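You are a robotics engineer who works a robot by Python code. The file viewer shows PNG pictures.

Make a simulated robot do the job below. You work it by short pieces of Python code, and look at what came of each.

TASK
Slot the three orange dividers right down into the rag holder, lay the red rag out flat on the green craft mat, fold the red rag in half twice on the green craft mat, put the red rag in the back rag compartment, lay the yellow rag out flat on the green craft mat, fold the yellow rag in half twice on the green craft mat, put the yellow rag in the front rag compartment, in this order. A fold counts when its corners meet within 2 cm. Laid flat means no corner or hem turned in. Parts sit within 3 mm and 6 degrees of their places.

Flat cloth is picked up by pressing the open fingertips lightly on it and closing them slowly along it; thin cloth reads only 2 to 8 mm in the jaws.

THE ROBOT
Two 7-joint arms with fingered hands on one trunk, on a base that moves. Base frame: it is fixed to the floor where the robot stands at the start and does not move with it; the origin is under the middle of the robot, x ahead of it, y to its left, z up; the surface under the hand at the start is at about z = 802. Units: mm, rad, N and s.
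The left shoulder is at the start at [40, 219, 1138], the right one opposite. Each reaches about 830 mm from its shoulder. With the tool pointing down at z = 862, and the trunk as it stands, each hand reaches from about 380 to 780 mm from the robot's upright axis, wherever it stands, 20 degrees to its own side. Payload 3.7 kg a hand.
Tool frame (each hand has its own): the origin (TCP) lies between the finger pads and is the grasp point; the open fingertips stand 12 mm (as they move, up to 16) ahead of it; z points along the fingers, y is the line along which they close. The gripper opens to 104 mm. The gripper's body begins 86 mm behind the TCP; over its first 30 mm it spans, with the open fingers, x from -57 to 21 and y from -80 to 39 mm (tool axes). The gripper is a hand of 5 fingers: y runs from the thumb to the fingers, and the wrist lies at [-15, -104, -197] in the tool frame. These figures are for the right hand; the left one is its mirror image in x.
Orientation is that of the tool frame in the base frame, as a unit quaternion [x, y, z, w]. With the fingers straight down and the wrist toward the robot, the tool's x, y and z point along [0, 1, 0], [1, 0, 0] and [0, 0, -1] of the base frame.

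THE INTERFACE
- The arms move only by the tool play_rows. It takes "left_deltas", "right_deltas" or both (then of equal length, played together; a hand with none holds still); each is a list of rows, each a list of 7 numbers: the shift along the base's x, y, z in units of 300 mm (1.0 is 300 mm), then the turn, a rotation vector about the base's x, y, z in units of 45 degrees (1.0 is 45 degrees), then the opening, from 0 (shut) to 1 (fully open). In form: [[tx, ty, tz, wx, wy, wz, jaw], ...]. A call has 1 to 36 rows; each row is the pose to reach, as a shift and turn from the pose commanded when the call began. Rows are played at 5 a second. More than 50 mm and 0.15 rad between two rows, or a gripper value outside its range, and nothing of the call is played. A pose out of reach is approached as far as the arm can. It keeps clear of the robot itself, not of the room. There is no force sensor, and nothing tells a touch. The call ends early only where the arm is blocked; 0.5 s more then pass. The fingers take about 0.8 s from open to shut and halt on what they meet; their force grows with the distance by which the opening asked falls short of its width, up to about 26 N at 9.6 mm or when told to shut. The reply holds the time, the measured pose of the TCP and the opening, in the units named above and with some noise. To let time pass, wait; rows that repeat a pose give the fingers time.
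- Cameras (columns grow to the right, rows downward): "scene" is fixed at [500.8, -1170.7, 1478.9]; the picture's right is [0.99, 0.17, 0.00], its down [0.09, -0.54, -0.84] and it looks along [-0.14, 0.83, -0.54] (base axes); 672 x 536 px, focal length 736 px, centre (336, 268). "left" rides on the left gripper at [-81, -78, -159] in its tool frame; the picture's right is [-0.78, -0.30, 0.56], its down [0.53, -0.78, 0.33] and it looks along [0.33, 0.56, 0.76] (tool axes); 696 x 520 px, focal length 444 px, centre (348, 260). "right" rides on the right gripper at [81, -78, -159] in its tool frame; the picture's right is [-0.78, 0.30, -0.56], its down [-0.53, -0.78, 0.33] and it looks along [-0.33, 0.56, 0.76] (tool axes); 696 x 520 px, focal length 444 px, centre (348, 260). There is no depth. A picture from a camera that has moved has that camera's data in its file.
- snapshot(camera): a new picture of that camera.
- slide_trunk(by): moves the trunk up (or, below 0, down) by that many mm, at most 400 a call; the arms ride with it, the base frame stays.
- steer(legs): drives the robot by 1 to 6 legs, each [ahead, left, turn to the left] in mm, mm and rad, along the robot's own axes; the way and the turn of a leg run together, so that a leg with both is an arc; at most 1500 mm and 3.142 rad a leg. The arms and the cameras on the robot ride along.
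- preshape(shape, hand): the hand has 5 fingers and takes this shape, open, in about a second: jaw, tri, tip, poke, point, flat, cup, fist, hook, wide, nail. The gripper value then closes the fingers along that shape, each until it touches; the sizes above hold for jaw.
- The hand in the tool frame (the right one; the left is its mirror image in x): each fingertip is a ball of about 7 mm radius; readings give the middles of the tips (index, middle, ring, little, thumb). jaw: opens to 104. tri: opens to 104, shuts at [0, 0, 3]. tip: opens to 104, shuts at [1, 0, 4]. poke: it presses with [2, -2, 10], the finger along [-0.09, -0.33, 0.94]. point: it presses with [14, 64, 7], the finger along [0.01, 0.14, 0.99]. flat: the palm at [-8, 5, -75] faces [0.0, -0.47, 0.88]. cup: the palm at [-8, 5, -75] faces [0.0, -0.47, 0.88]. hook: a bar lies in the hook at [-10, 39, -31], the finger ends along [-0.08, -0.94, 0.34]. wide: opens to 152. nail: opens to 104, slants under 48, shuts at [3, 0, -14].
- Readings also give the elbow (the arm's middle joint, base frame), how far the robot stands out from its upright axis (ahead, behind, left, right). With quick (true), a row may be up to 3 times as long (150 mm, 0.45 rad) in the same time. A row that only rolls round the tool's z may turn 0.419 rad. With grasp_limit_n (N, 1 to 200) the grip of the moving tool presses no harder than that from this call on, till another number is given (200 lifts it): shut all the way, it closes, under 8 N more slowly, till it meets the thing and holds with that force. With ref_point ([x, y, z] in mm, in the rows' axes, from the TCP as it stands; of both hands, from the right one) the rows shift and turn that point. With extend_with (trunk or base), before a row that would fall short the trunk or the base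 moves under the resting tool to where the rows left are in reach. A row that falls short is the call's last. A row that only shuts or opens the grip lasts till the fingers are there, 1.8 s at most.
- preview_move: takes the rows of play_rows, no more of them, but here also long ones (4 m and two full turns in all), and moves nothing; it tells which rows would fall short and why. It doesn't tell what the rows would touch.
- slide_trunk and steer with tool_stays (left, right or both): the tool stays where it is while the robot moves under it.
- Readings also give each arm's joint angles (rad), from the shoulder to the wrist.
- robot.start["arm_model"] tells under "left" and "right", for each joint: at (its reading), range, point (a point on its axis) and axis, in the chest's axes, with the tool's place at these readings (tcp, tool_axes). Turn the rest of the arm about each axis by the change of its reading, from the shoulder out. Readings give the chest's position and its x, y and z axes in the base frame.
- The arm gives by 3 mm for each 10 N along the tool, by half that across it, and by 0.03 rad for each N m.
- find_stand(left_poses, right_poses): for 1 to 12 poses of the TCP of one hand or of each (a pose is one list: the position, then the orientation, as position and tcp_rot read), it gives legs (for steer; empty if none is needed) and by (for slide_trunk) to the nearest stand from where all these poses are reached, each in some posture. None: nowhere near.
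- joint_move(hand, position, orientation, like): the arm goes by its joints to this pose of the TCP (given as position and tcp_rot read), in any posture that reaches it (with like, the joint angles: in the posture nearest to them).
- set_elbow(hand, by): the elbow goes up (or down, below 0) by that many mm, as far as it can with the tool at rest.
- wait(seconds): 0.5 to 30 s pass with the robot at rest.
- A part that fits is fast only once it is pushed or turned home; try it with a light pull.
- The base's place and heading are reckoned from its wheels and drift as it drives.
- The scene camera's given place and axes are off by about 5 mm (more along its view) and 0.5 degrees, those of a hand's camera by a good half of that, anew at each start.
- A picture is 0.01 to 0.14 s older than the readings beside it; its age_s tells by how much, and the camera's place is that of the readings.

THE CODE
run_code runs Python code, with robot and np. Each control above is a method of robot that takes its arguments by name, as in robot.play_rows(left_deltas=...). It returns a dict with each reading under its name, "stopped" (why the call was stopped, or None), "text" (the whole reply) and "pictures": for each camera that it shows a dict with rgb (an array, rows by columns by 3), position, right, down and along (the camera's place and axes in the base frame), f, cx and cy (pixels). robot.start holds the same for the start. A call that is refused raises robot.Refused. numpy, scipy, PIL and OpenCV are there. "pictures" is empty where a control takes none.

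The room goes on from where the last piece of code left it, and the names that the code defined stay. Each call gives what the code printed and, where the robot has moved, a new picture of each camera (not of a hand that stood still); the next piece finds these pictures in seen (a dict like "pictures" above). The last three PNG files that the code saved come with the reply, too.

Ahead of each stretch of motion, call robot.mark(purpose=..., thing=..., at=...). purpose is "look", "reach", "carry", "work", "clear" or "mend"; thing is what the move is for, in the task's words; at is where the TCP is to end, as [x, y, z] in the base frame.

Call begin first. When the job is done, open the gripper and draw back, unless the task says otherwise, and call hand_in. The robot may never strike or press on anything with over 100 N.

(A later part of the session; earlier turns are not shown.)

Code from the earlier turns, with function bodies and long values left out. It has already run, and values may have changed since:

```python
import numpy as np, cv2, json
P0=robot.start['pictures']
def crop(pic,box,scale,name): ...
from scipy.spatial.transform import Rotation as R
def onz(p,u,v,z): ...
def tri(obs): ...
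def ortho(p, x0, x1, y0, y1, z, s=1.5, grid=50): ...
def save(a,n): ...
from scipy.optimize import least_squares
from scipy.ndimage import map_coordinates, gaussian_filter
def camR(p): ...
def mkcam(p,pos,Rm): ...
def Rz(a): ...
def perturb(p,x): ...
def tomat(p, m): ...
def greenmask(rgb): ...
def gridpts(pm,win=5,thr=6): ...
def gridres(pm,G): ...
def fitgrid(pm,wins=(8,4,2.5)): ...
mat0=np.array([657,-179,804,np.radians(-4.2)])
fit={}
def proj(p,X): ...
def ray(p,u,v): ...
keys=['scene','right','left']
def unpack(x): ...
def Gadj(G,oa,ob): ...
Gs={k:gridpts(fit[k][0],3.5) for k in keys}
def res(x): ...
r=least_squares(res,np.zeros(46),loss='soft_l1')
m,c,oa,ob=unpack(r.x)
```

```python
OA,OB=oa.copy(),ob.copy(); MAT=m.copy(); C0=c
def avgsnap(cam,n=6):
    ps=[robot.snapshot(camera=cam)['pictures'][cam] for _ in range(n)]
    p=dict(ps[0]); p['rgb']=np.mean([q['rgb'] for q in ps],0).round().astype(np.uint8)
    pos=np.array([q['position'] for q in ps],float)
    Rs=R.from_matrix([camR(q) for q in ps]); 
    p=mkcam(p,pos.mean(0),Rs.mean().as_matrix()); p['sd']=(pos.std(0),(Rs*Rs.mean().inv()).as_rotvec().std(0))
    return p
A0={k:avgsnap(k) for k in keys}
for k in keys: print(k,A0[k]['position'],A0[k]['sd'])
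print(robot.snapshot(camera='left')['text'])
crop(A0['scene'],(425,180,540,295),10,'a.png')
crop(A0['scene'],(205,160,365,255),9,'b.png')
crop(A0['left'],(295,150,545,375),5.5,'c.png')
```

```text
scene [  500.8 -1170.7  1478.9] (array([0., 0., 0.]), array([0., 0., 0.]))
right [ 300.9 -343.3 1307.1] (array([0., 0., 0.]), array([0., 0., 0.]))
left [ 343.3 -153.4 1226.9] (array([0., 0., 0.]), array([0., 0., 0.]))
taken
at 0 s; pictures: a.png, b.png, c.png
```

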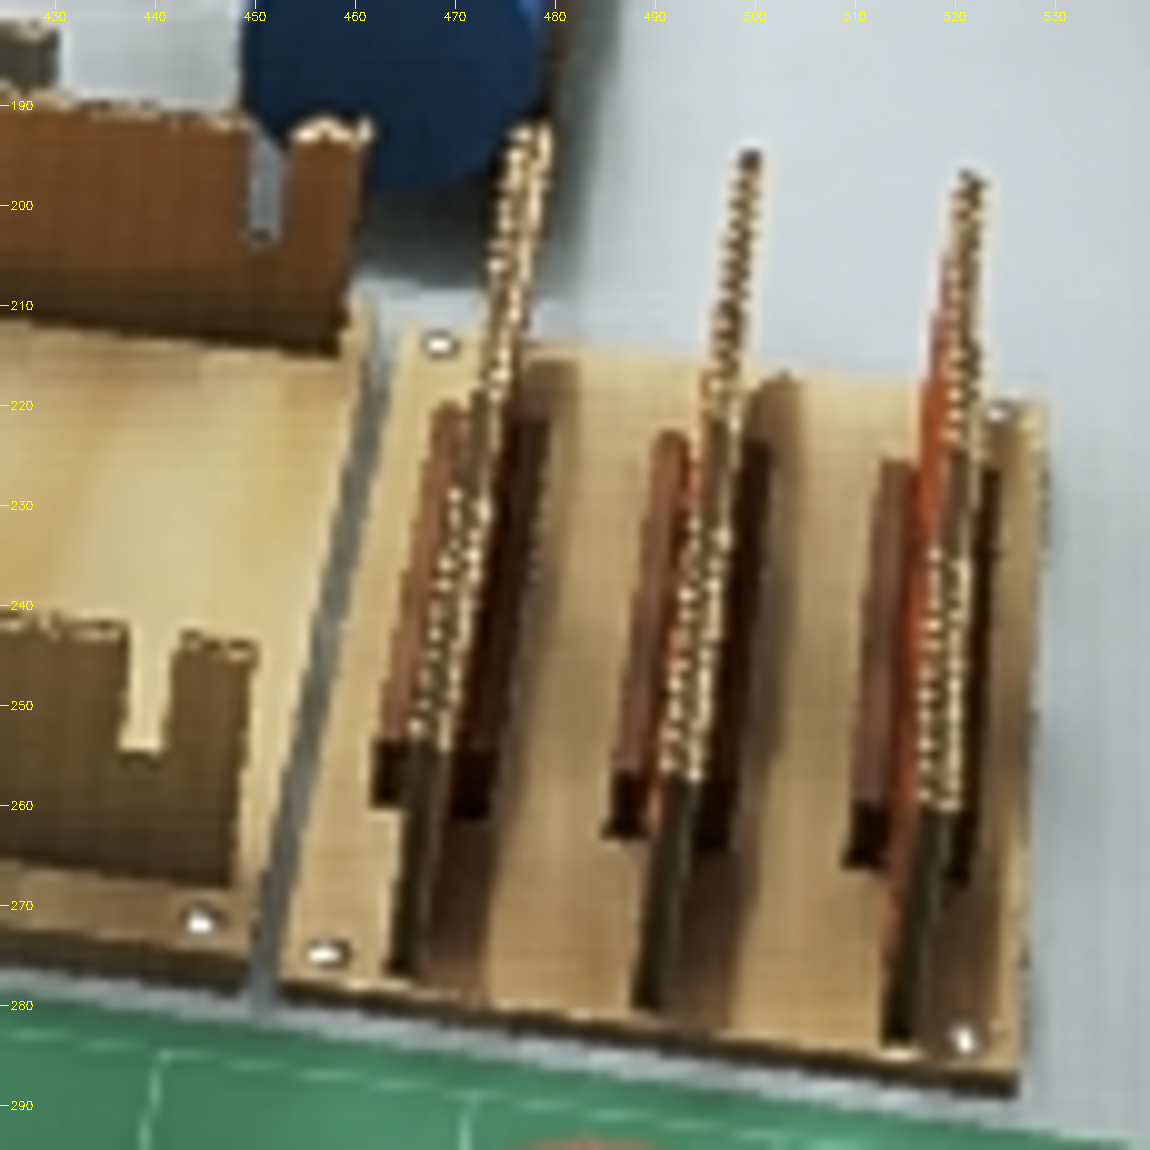

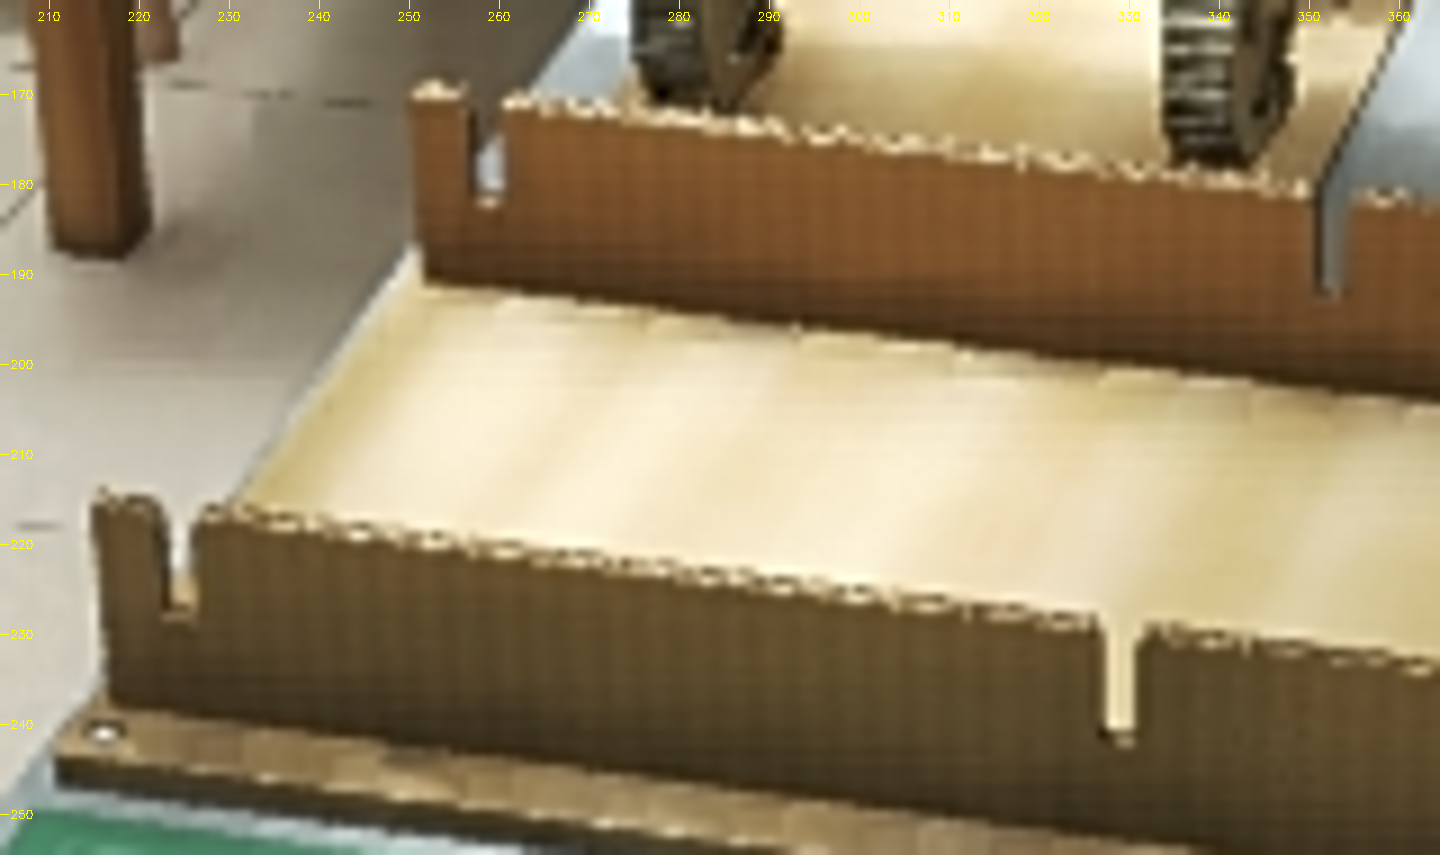

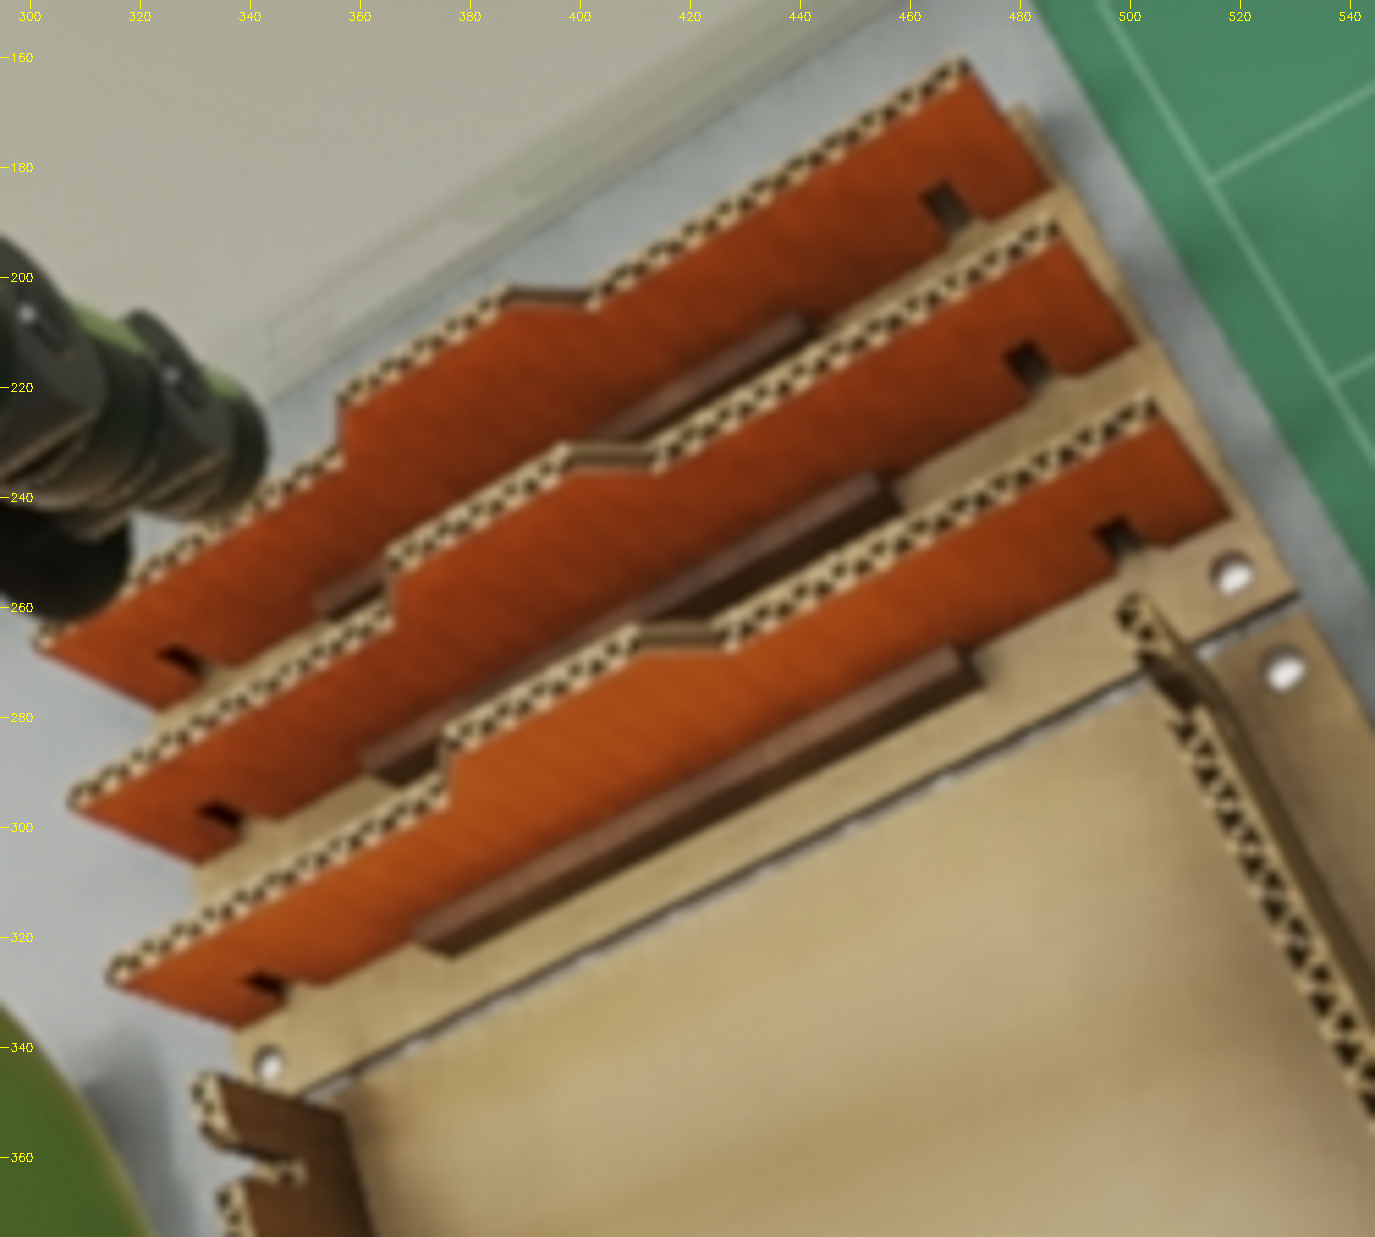

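```python
np.set_printoptions(precision=1)
Sm=dict(C0['scene']);Sm['rgb']=A0['scene']['rgb'];Lm=dict(C0['left']);Lm['rgb']=A0['left']['rgb'];Rm=dict(C0['right']);Rm['rgb']=A0['right']['rgb']
T=lambda n,s,l: print(n,tri([(Sm,*s),(Lm,*l)]))
T('screw holder',(444.5,271.7),(528,271.7)); T('screw rack',(457,274.8),(519,254.3)); T('screw rack far',(468.4,213.8),(343.6,343.3))
T('d1 top near',(467.3,253.8),(504.7,223.3)); T('d1 top far',(477.8,191.5),(314.5,327))
T('d2 top near',(492.8,257.3),(486.5,191)); T('d2 top far',(499.6,194.3),(307.5,295.5))
T('d3 top near',(518.2,260.5),(470,161.5)); T('d3 top far',(521.7,196.5),(301,266.5))
T('d1 bottom near',(463.3,277),(518.5,243.7));T('d2 bottom near',(487.8,280.2),(501.3,212.4));T('d3 bottom near',(512.7,283.6),(486.2,183.4))
T('near wall end top',(450.3,244.5),(499.5,258.5)); T('far wall end top',(461.5,192.3),(331.5,345))
T('far wall end bottom',(458.3,215),(357.3,351.7))
def rect(p,ax,val,h0,h1,z0,z1,s=5,step=10):
    # vertical plane, axis ax fixed at val; horizontal axis runs h0..h1
    W=int(abs(h1-h0)*s);H=int((z1-z0)*s);sg=np.sign(h1-h0)
    hs=h0+sg*(np.arange(W)+.5)/s;zs=z1-(np.arange(H)+.5)/s
    X=np.zeros((H,W,3));X[...,ax]=val;X[...,1-ax]=hs[None];X[...,2]=zs[:,None]
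    uv=proj(p,X).astype(np.float32);a=cv2.remap(p['rgb'],uv[...,0],uv[...,1],cv2.INTER_CUBIC)
    for h in range(int(np.ceil(min(h0,h1)/step))*step,int(max(h0,h1)),step):
        x=int(abs(h-h0)*s);cv2.line(a,(x,0),(x,8),(0,255,255),1);cv2.putText(a,str(h),(x-12,20),0,0.35,(0,255,255),1)
        for z in range(int(np.ceil(z0/step))*step,int(z1),step): cv2.circle(a,(x,int((z1-z)*s)),1,(0,255,255),-1)
    for z in range(int(np.ceil(z0/step))*step,int(z1),step): cv2.putText(a,str(z),(2,int((z1-z)*s)+4),0,0.35,(0,255,255),1)
    return a
```

```text
screw holder (array([-149.2,   32.5,    6.9]), [0.1, 0.1])
screw rack (array([-128.2,   32.3,    4.3]), [0.0, 0.0])
screw rack far (array([-128.1,  244.7,    5.3]), [0.2, 0.2])
d1 top near (array([-115.8,   27.5,   49.9]), [0.2, 0.2])
d1 top far (array([-116.4,  248.5,   51.6]), [0.8, 0.8])
d2 top near (array([-75.3,  28. ,  49.1]), [0.4, 0.4])
d2 top far (array([-76.3, 249.1,  50.7]), [0.6, 0.6])
d3 top near (array([-35.3,  28.2,  49.1]), [0.3, 0.3])
d3 top far (array([-36.6, 249.2,  51. ]), [0.8, 0.8])
d1 bottom near (array([-117.7,   28.1,    4.2]), [0.3, 0.3])
d2 bottom near (array([-77.8,  28. ,   4.5]), [0.3, 0.3])
d3 bottom near (array([-37.9,  27.2,   4.9]), [0.3, 0.3])
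near wall end top (array([-145.3,   45.1,   52.7]), [0.3, 0.3])
far wall end top (array([-145.5,  231.2,   54.7]), [1.1, 1.1])
far wall end bottom (array([-146. ,  228.6,    8.9]), [0.4, 0.4])
at 0 s; pictures: none, as the robot has not moved
```

```python
save(np.vstack([rect(Lm,0,a,260,15,-5,75,5.5) for a in (-118.4,-78.2,-38.2)]),'a.png')
save(np.vstack([np.hstack([rect(Sm,1,b,a-30,a+30,-5,65,7) for a in (-553,-358,-163)]) for b in (228.5,42.5)]),'b.png')
save(ortho(Lm,-330,-20,10,270,53,4,10),'c.png')
```

```text
at 0 s; pictures: a.png, b.png, c.png
```

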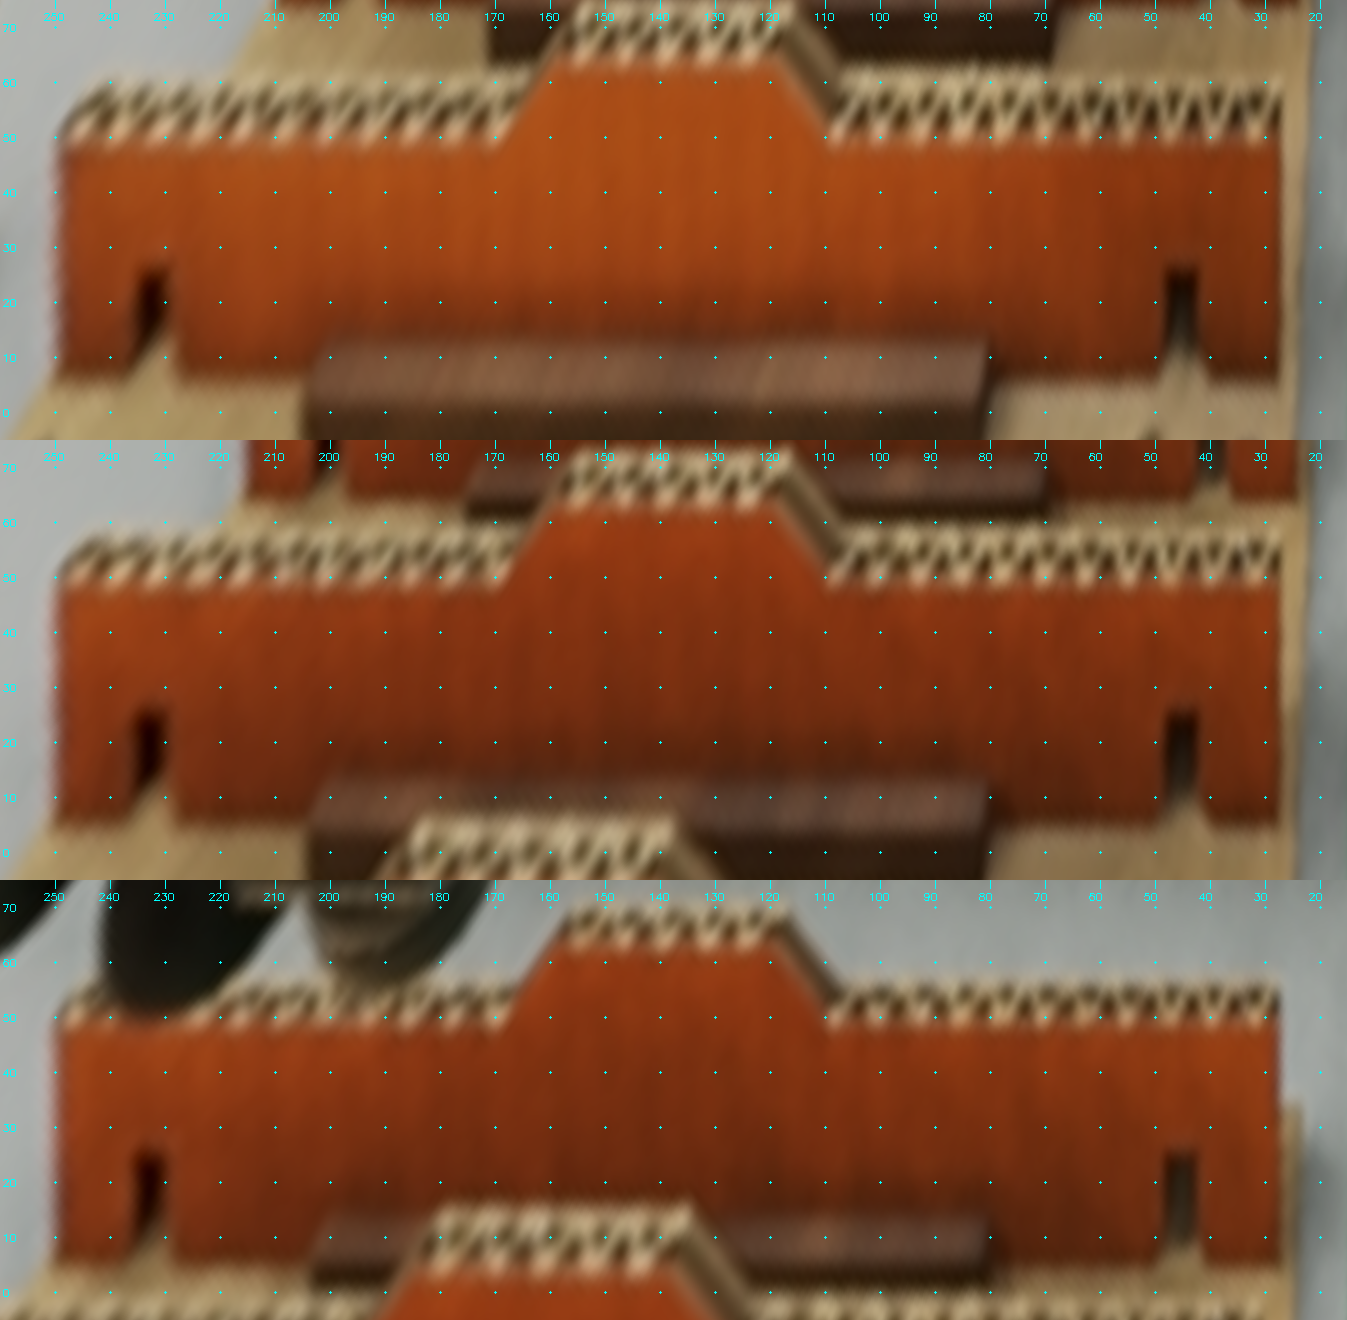

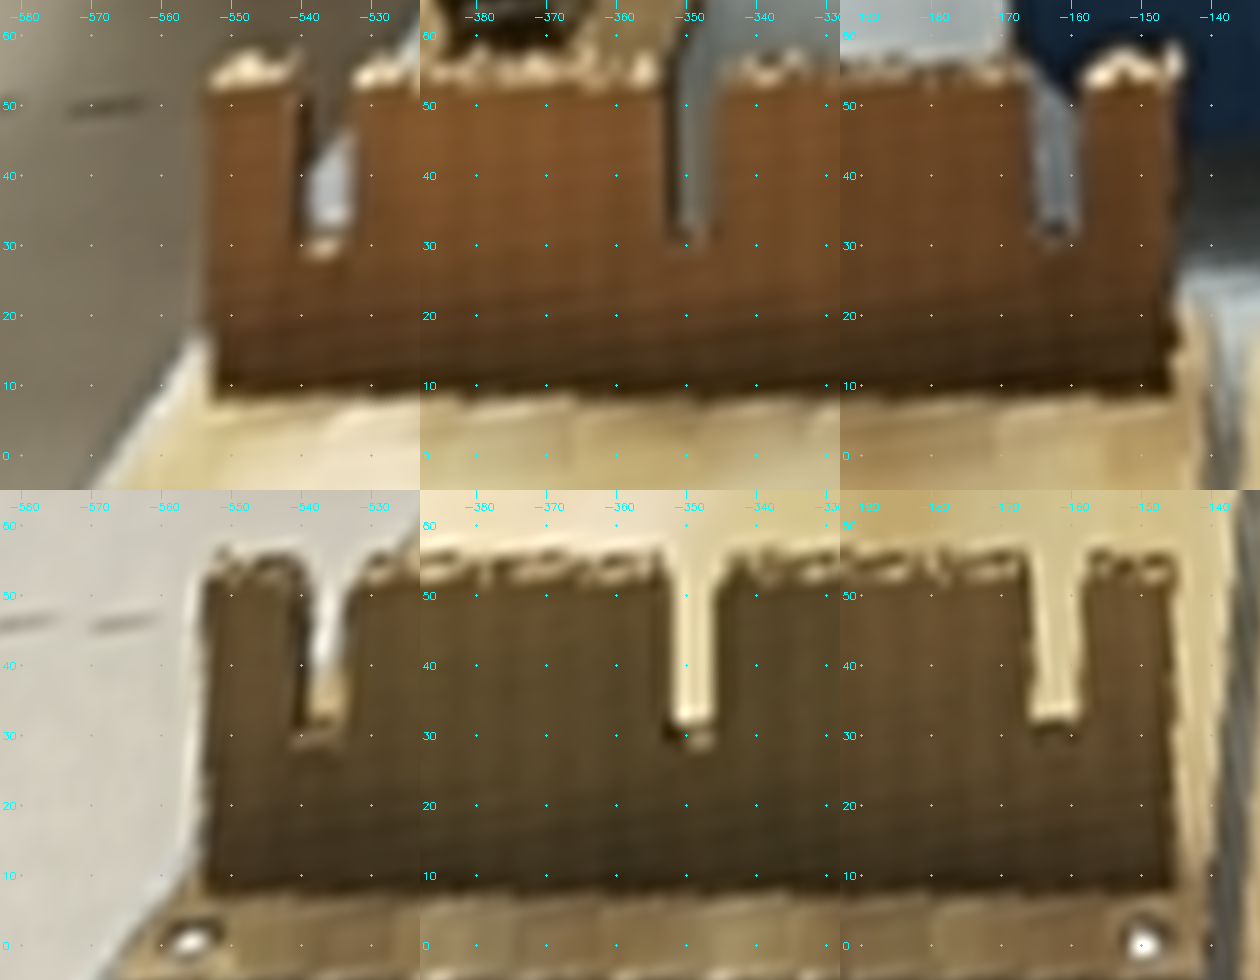

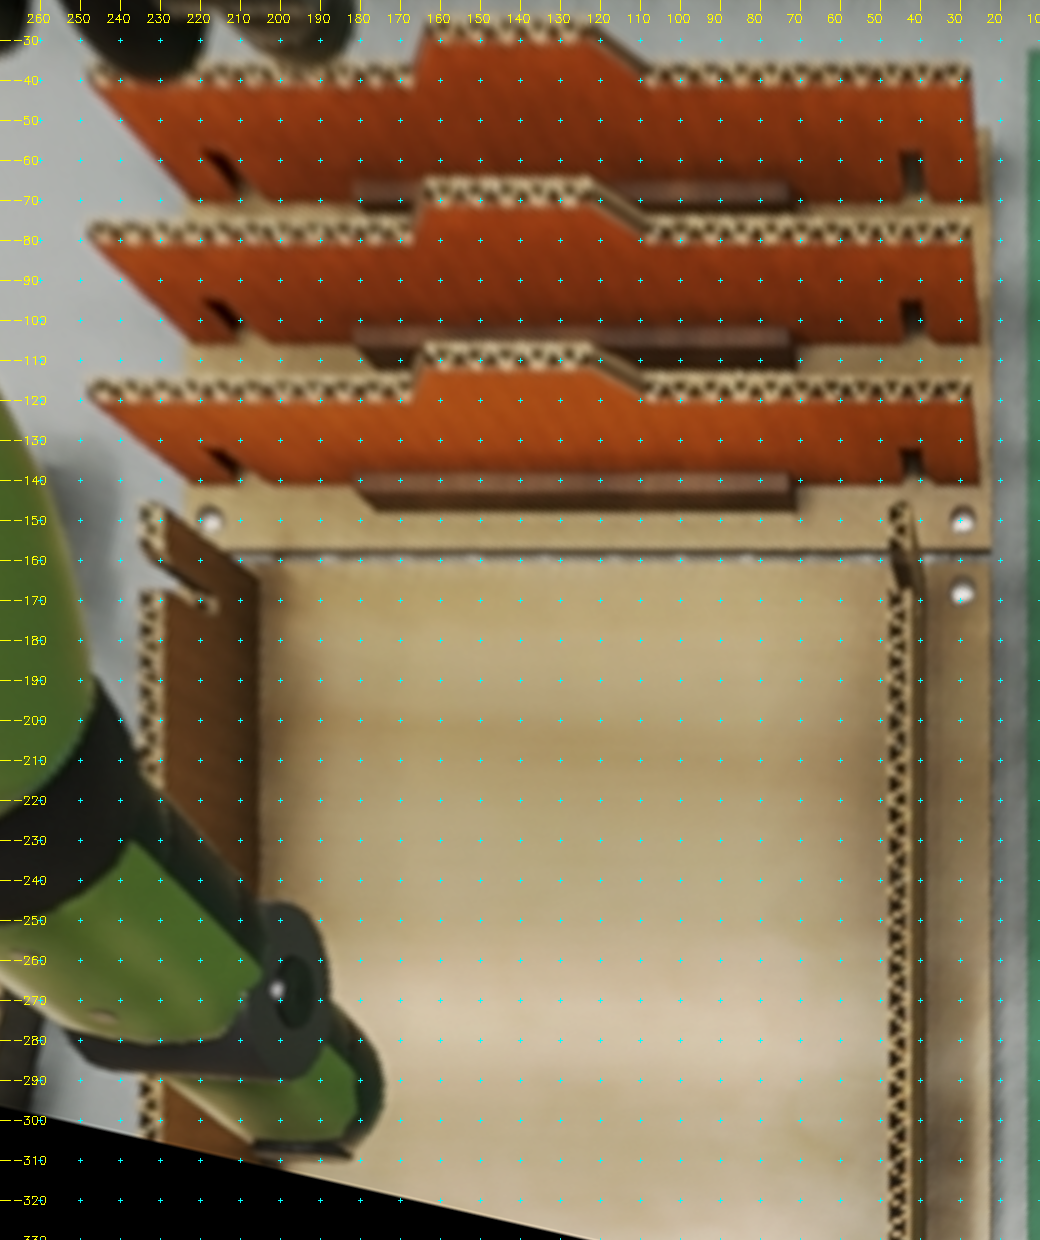

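```python
from scipy.spatial.transform import Slerp
R0=R.from_matrix(np.array([[0,1,0],[1,0,0],[0,0,-1.]]).T)
def Rt(yaw=0,pitch=0,roll=0):
    # mat frame. pitch>0: fingers lean ahead (tool y); roll>0: turn about tool y; degrees
    return R.from_euler('z',yaw,degrees=True)*R.from_euler('y',-pitch,degrees=True)*R.from_euler('x',roll,degrees=True)*R0
def m2b(p): return Rz(MAT[3])@np.array(p,float)+MAT[:3]
def b2m(p): return Rz(MAT[3]).T@(np.array(p,float)-MAT[:3])
def Rm2b(r): return R.from_rotvec([0,0,MAT[3]])*r
def Rb2m(r): return R.from_rotvec([0,0,-MAT[3]])*r
ST=dict(robot.start); CMD={}; JAW={'left':1.0,'right':1.0}
def upd(r):
    ST.update({k:v for k,v in r.items() if k!='pictures'}); return r
def sync(*hs):
    for h in hs or ('left','right'): CMD[h]=(np.array(ST[h+'_position'],float),R.from_quat(ST[h+'_tcp_rot']))
sync()
def meas(h): return b2m(ST[h+'_position']),Rb2m(R.from_quat(ST[h+'_tcp_rot']))
def cmd(h): return b2m(CMD[h][0]),Rb2m(CMD[h][1])
def show(*hs):
    for h in hs or ('left','right'):
        p,r=meas(h);pc,rc=cmd(h)
        print(h,'at',p,'err',p-pc,'rot err deg',np.degrees((r*rc.inv()).as_rotvec()),'gap',ST[h+'_finger_gap'],'q',ST[h+'_joint angles'],'t',ST['clock'])
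def rowsof(h,poses):
    p0,r0=CMD[h]
    return [list(map(float,np.r_[(m2b(p)-p0)/300,(Rm2b(r)*r0.inv()).as_rotvec()/(np.pi/4),j])) for p,r,j in poses]
def seg(a,b,n,ease=False):
    sl=Slerp([0,1],R.concatenate([a[1],b[1]])); out=[]
    for i in range(1,n+1):
        t=i/n
        if ease: t=0.5*t+0.5*(3*t*t-2*t**3)
        out.append((np.array(a[0],float)*(1-t)+np.array(b[0],float)*t,sl(t),a[2]*(1-t)+b[2]*t))
    return out
def path(h,wps,start=None):
    # wps: (pos,rot,jaw,step mm per row); None keeps
    cur=start or (*cmd(h),JAW[h]); out=[]
    for w in wps:
        p,r,j=[cur[i] if w[i] is None else w[i] for i in range(3)]; st=w[3] if len(w)>3 else 40
        n=max(1,int(np.ceil(max(np.linalg.norm(np.array(p)-cur[0])/st,(r*cur[1].inv()).magnitude()/0.13)-1e-6)))
        if len(w)>4: n=max(n,w[4])
        out+=seg(cur,(np.array(p,float),r,j),n); cur=out[-1]
    return out
def play(left=None,right=None,**kw):
    P={h:list(v) for h,v in (('left',left),('right',right)) if v}
    n=max(len(v) for v in P.values())
    for v in P.values(): v+=[v[-1]]*(n-len(v))
    for i in range(0,n,36):
        r=upd(robot.play_rows(**{h+'_deltas':rowsof(h,v[i:i+36]) for h,v in P.items()},**kw))
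        for h,v in P.items():
            l=v[i:i+36][-1]; CMD[h]=(m2b(l[0]),Rm2b(l[1])); JAW[h]=l[2]
        if r['stopped']:
            print('STOPPED',r['stopped'],r['text'][:400]); show(*P); sync(*P); break
    return r
def prev(left=None,right=None):
    P={h:list(v) for h,v in (('left',left),('right',right)) if v}
    n=max(len(v) for v in P.values())
    for v in P.values(): v+=[v[-1]]*(n-len(v))
    return robot.preview_move(**{h+'_deltas':rowsof(h,v) for h,v in P.items()})['text']
def mark(purpose,thing,at): robot.mark(purpose=purpose,thing=thing,at=[round(float(x),1) for x in m2b(at)])
BC=138.5; DA=[-115.7,-75.5,-35.6]; SA=[-162.3,-349.5,-536.8]
r0=Rt()
print(prev(left=[((a,BC,z),r0,.3) for a,z in [(DA[0],110),(DA[0],52),(DA[0],110),(SA[0],110),(SA[0],54),(DA[2],110),(DA[2],52),(DA[2],110),(SA[1],110),(SA[1],54),(SA[1],110),(SA[2],110)]]))
pose=lambda p,r:list(map(float,np.r_[m2b(p),Rm2b(r).as_quat()]))
print(robot.find_stand(left_poses=[pose((a,BC,z),r0) for a in (DA[2],SA[2]) for z in (52,110)])['text'])
print(robot.find_stand(left_poses=[pose((a,BC,z),r0) for a in (DA[0],SA[2]) for z in (52,110)])['text'])
```

```text
left hand would fall short: row 12 (row 12: the arm would meet the robot's body; short by 108.0 mm and 0.0 rad; no clear posture reaches the last pose from here; it does with the base -100.0 mm ahead and 0.0 to the left and the trunk moved by -150.0; it does with the tool turned by [0.035, 0.524, 0.0] rad about the base axes; with extend_with the robot looks for a place from which the rows are in reach)
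left fingertips at the last pose, as now bent (base frame): [[194.0, -13.0, 913.0], [196.0, 4.0, 912.0], [198.0, 21.0, 916.0], [196.0, 36.0, 935.0], [77.0, 2.0, 914.0]]
legs: [[0.0, -375.0, 0.0], [0.0, 0.0, -0.524]]
by: 0.0
legs: [[0.0, -450.0, 0.0]]
by: 0.0
at 0 s; pictures: scene
```

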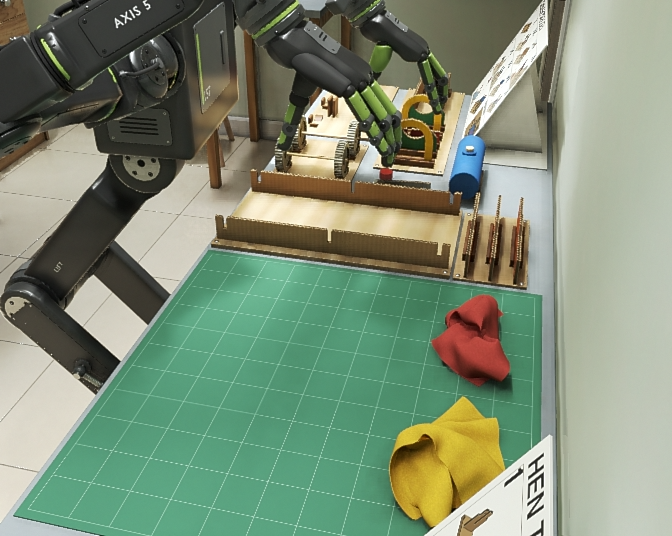

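```python
mark('reach','first orange divider',(DA[0],BC,95))
r=upd(robot.preshape(shape='tri',hand='left')); print(r['left_fingertips'],r['left_finger_gap'])
r=play(left=path('left',[((DA[0],BC,100),r0,0.28,40)]))
show('left'); print(r['left_fingertips']); print(r['text'])
```

```text
[[-8.2, 58.0, 4.0], [8.5, 59.0, 3.8], [25.3, -8.0, -50.9], [35.9, -8.7, -55.7], [0.0, -59.0, 2.4]] 102.1
left at [-115.7  137.9  100.6] err [ 0.  -0.6  0.6] rot err deg [ 0.3  0.  -0.1] gap 27.9 q [1.641, 0.197, -1.766, 1.506, 1.005, -1.222, 1.395] t 3.4
[[-9.7, 22.4, 4.0], [9.5, 20.9, 3.8], [25.6, -7.6, -55.3], [37.5, -8.3, -60.6], [0.3, -23.0, 3.9]]
clock: 3.4
left_position: [556.5, -34.3, 904.3]
left_tcp_rot: [0.733, 0.681, 0.002, -0.002]
left_finger_gap: 27.9
left_shape: tri
left_fingertips: [[-9.7, 22.4, 4.0], [9.5, 20.9, 3.8], [25.6, -7.6, -55.3], [37.5, -8.3, -60.6], [0.3, -23.0, 3.9]]
left_joint angles: [1.641, 0.197, -1.766, 1.506, 1.005, -1.222, 1.395]
left_elbow: [354.5, 262.5, 1152.3]
right_position: [376.5, -424.7, 1147.2]
right_tcp_rot: [0.708, 0.707, 0.0, -0.002]
right_finger_gap: 103.6
right_shape: jaw
right_fingertips: [[6.3, 57.2, 2.8], [-10.8, 59.2, 4.5], [-28.2, 58.6, -0.5], [-43.0, 56.7, -19.3], [-0.4, -58.6, 1.7]]
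right_joint angles: [0.408, 1.782, 0.18, 1.923, 1.745, -1.445, 0.386]
right_elbow: [32.6, -528.9, 1206.8]
left joints allow a turn about the tool's z of: [1.92, -1.396]
trunk travel left (down, up): [-375.0, 96.0]
robot x, y, heading: [-0.4, -0.9, -0.003]
stands out: [616.0, 362.0, 325.0, 600.0]
chest position: [1.8, -2.6, 1134.0]
chest axes: [[1.0, 0.0, -0.0014], [0.0, 1.0, 0.0021], [0.0014, -0.0021, 1.0]]
at 3 s; pictures: scene, left
```

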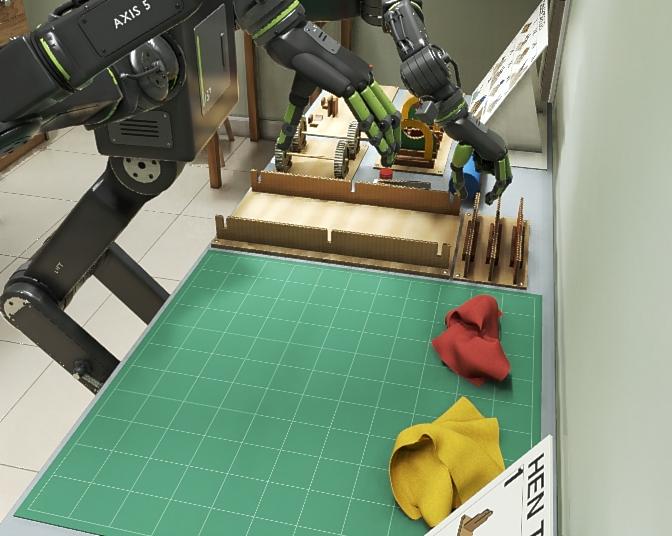

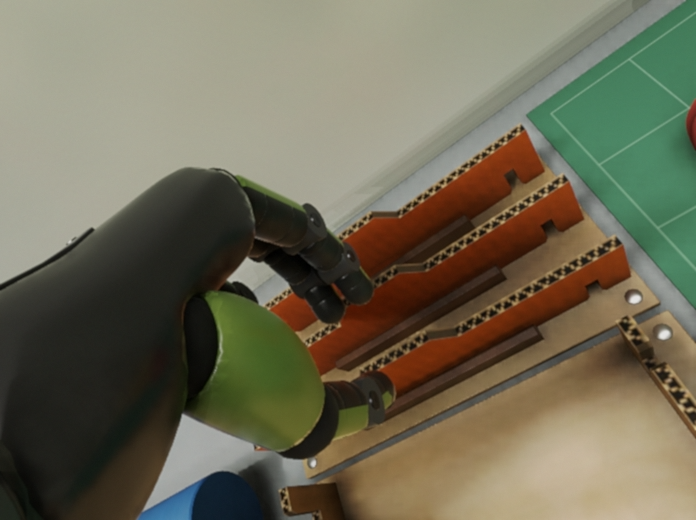

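```python
# bundle: pictures with stand index; mount errors in camera frame
def mount(p,x): 
    Q=camR(p); return mkcam(p,np.array(p['position'])+Q@x[:3],Q@R.from_rotvec(x[3:6]*1e-3).as_matrix())
MNT={}
for k in keys:
    i=keys.index(k); q=mkcam(P0[k],MAT[:3]+Rz(MAT[3])@C0[k]['position'],Rz(MAT[3])@camR(C0[k])); Q=camR(P0[k])
    MNT[k]=np.r_[Q.T@(q['position']-np.array(P0[k]['position'])),R.from_matrix(Q.T@camR(q)).as_rotvec()*1e3]
SC=dict(C0['scene'])
def cam(k,p):
    if k=='scene': q=dict(SC);q['rgb']=p['rgb'];return q
    return tomat(mount(p,MNT[k]),MAT)
def snap(k,n=1): return cam(k,avgsnap(k,n))
OBS=[dict(k=k,p=P0[k],G=Gs[k],st=0,pts=[]) for k in keys]; MATS=[MAT.copy()]
def gridraw(pm,wins=(8,3)):
    for w in wins:
        G=gridpts(pm,w)
        if G is None or len(G[0])<6: return None
        r=least_squares(lambda x:np.r_[gridres(perturb(pm,x),Gadj(G,OA,OB))/0.2,x[:3]/3,x[3:]/4],np.zeros(6),loss='soft_l1')
        pm=perturb(pm,r.x)
    e=gridres(pm,Gadj(G,OA,OB)); ok=abs(e)<0.5
    return [g[ok] for g in G]
def addobs(k,p,pts=()):
    G=gridraw(cam(k,p)); OBS.append(dict(k=k,p={a:b for a,b in p.items() if a!='rgb'},G=G,st=len(MATS)-1,pts=list(pts))); print('obs',k,None if G is None else len(G[0]))
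LM={}
def bundle(verbose=True):
    global OA,OB,MAT,SC
    ns=len(MATS); names=sorted({n for o in OBS for n,_,_ in o['pts']})
    x0=np.concatenate([MNT[k] for k in keys]+[OA,OB]+[np.r_[m[:3],m[3]*1e3] for m in MATS]+[o.get('x',np.zeros(6)) for o in OBS]+[LM[n] for n in names])
    def un(x):
        mn={k:x[6*i:6*i+6] for i,k in enumerate(keys)};oa,ob=x[18:30],x[30:42]
        ms=[np.r_[x[42+4*i:45+4*i],x[45+4*i]*1e-3] for i in range(ns)]
        o0=42+4*ns; px=x[o0:o0+6*len(OBS)].reshape(-1,6); lm=dict(zip(names,x[o0+6*len(OBS):].reshape(-1,3)))
        cs=[tomat(perturb(mount(o['p'],mn[o['k']]),px[i]*(o['k']!='scene')),ms[o['st']]) for i,o in enumerate(OBS)]
        return mn,oa,ob,ms,px,lm,cs
    def f(x):
        mn,oa,ob,ms,px,lm,cs=un(x); r=[]
        for o,c in zip(OBS,cs):
            if o['G'] is not None: r.append(gridres(c,Gadj(o['G'],oa,ob))/0.2)
            for n,u,v in o['pts']: r.append((proj(c,lm[n])-[u,v])/0.4)
        r+=[mn['scene'][:3]/[4,4,7],mn['scene'][3:]/8]+[mn[k]/[2.5,2.5,3.5,5,5,5] for k in keys[1:]]+[oa/5,ob/5,(px/[.5,.5,.5,1.5,1.5,1.5]).ravel(),[(ms[0][2]-803.5)/2],[(m[2]-ms[0][2])/0.3 for m in ms]]
        return np.concatenate(r)
    r=least_squares(f,x0,loss='soft_l1',max_nfev=25); mn,OA,OB,ms,px,lm,cs=un(r.x)
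    MNT.update(mn);LM.update(lm);MATS[:]=ms;MAT=ms[-1].copy();SC=cs[0]
    for o,x in zip(OBS,px): o['x']=x
    if verbose: print('MAT',MAT[:3],np.degrees(MAT[3]).round(2),'\nMNT',{k:v.round(1).tolist() for k,v in MNT.items()},'\nscale',((OA[11]-OA[0]).round(2),(OB[11]-OB[0]).round(2)),'last px',px[-1],{n:v.round(1).tolist() for n,v in lm.items()})
p1=avgsnap('left',4)
crop(p1,(560,260,696,380),8,'a.png'); crop(p1,(260,420,360,520),8,'b.png')
s1=snap('scene',4); crop(s1,(420,130,540,290),7,'c.png')
```

```text
at 3 s; pictures: a.png, b.png, c.png
```

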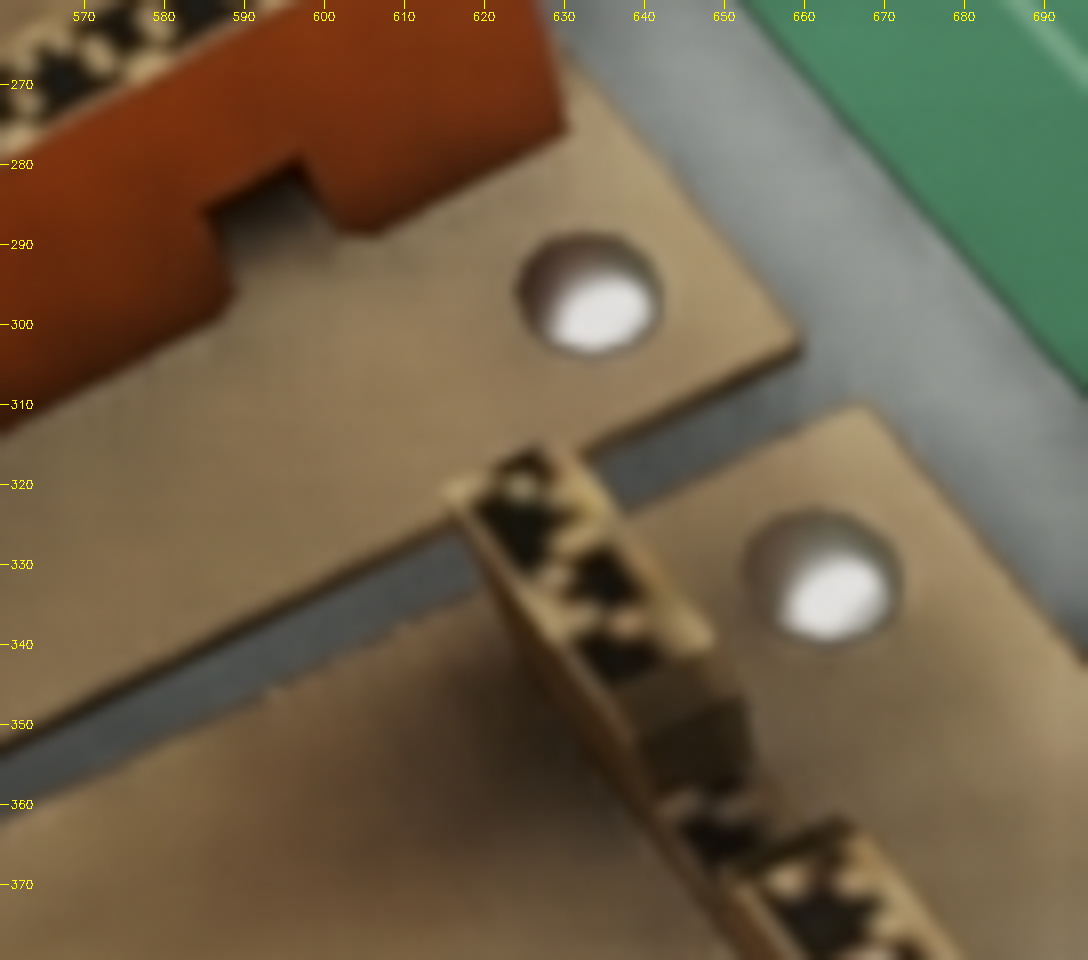

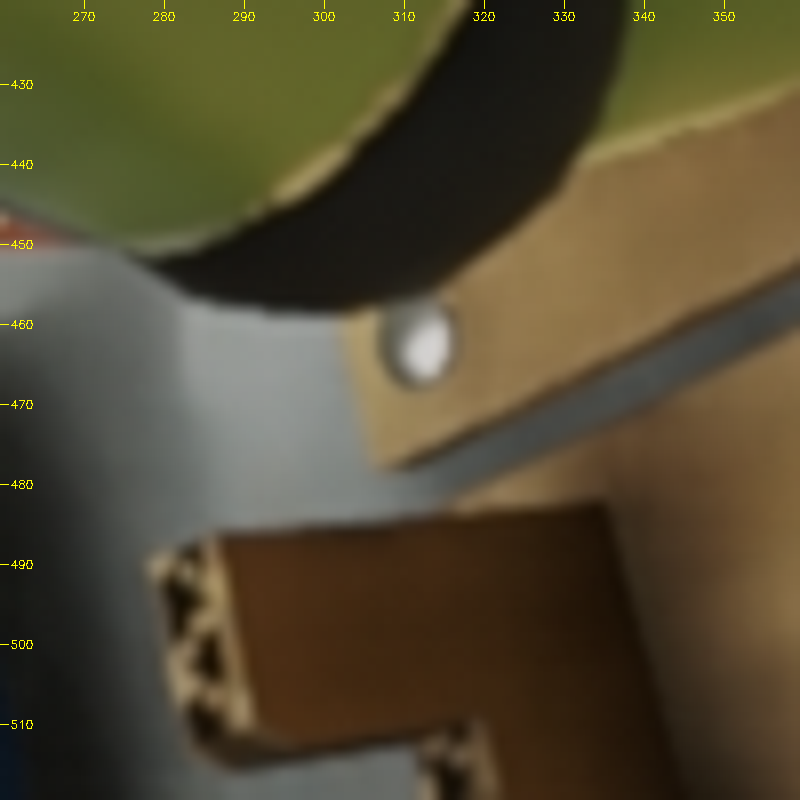

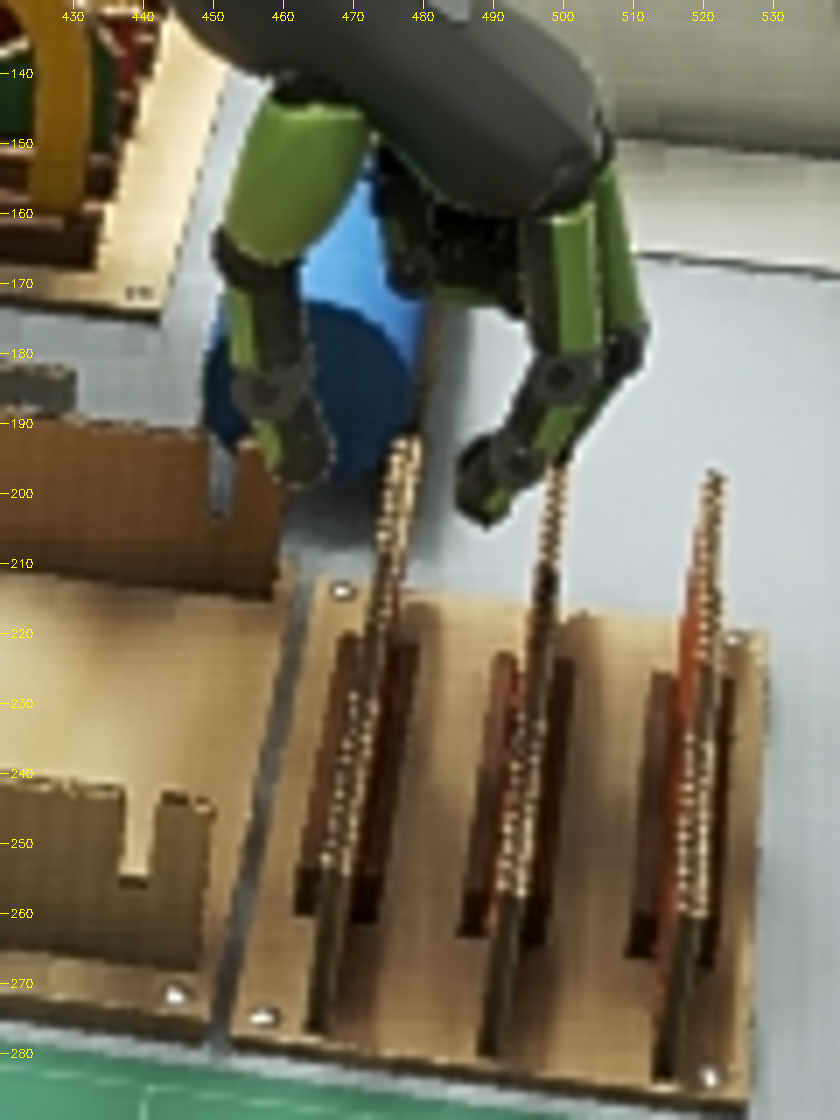

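```python
OBS[0]['pts']=[('sh',444.5,271.7),('sr',457,274.8),('srf',468.4,213.8)]
OBS[2]['pts']=[('sh',527.9,271.3),('sr',518.6,254.0),('srf',343.4,343.0)]
LM.update(sh=np.array([-149.2,32.5,7.]),sr=np.array([-128.2,32.3,5.]),srf=np.array([-128,244.7,5.]))
addobs('left',p1,[('sh',662.3,331.6),('sr',633.2,296.2),('srf',311.7,462.3)])
bundle()
s1=cam('scene',s1); show('left')
a=rect(s1,1,138.5,-180,-40,40,170,7)
tp,tr=meas('left')
for t in ST['left_fingertips']:
    X=tp+tr.apply(t); u=proj(s1,X); o,d=ray(s1,*u); Y=o+d*(138.5-o[1])/d[1]
    cv2.circle(a,(int((Y[0]+180)*7),int((170-Y[2])*7)),49,(255,0,0),1)
save(a,'a.png')
l1=cam('left',p1)
save(np.vstack([rect(l1,0,a,260,15,-5,75,5.5) for a in (-118.6,-78.4,-38.4)]),'b.png')
save(ortho(l1,-200,-20,10,270,52.5,5,10),'c.png')
```

```text
obs left None
MAT [ 662.5 -179.8  804.2] -4.08 
MNT {'scene': [-0.3, -1.5, -1.3, -2.2, 6.0, -4.6], 'right': [0.3, 0.7, 1.6, 2.8, -3.2, 3.7], 'left': [-0.4, 0.7, 3.2, -1.4, -0.3, -2.2]} 
scale (np.float64(4.93), np.float64(-5.46)) last px [ 0.2 -0.   0.1 -0.  -0.4 -0.6] {'sh': [-149.0, 32.0, 7.0], 'sr': [-128.1, 32.1, 4.4], 'srf': [-128.4, 244.0, 5.6]}
left at [-116.1  137.6  100.1] err [ 0.  -0.6  0.6] rot err deg [ 0.3  0.  -0.1] gap 27.9 q [1.641, 0.197, -1.766, 1.506, 1.005, -1.222, 1.395] t 3.4
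at 3 s; pictures: a.png, b.png, c.png
```

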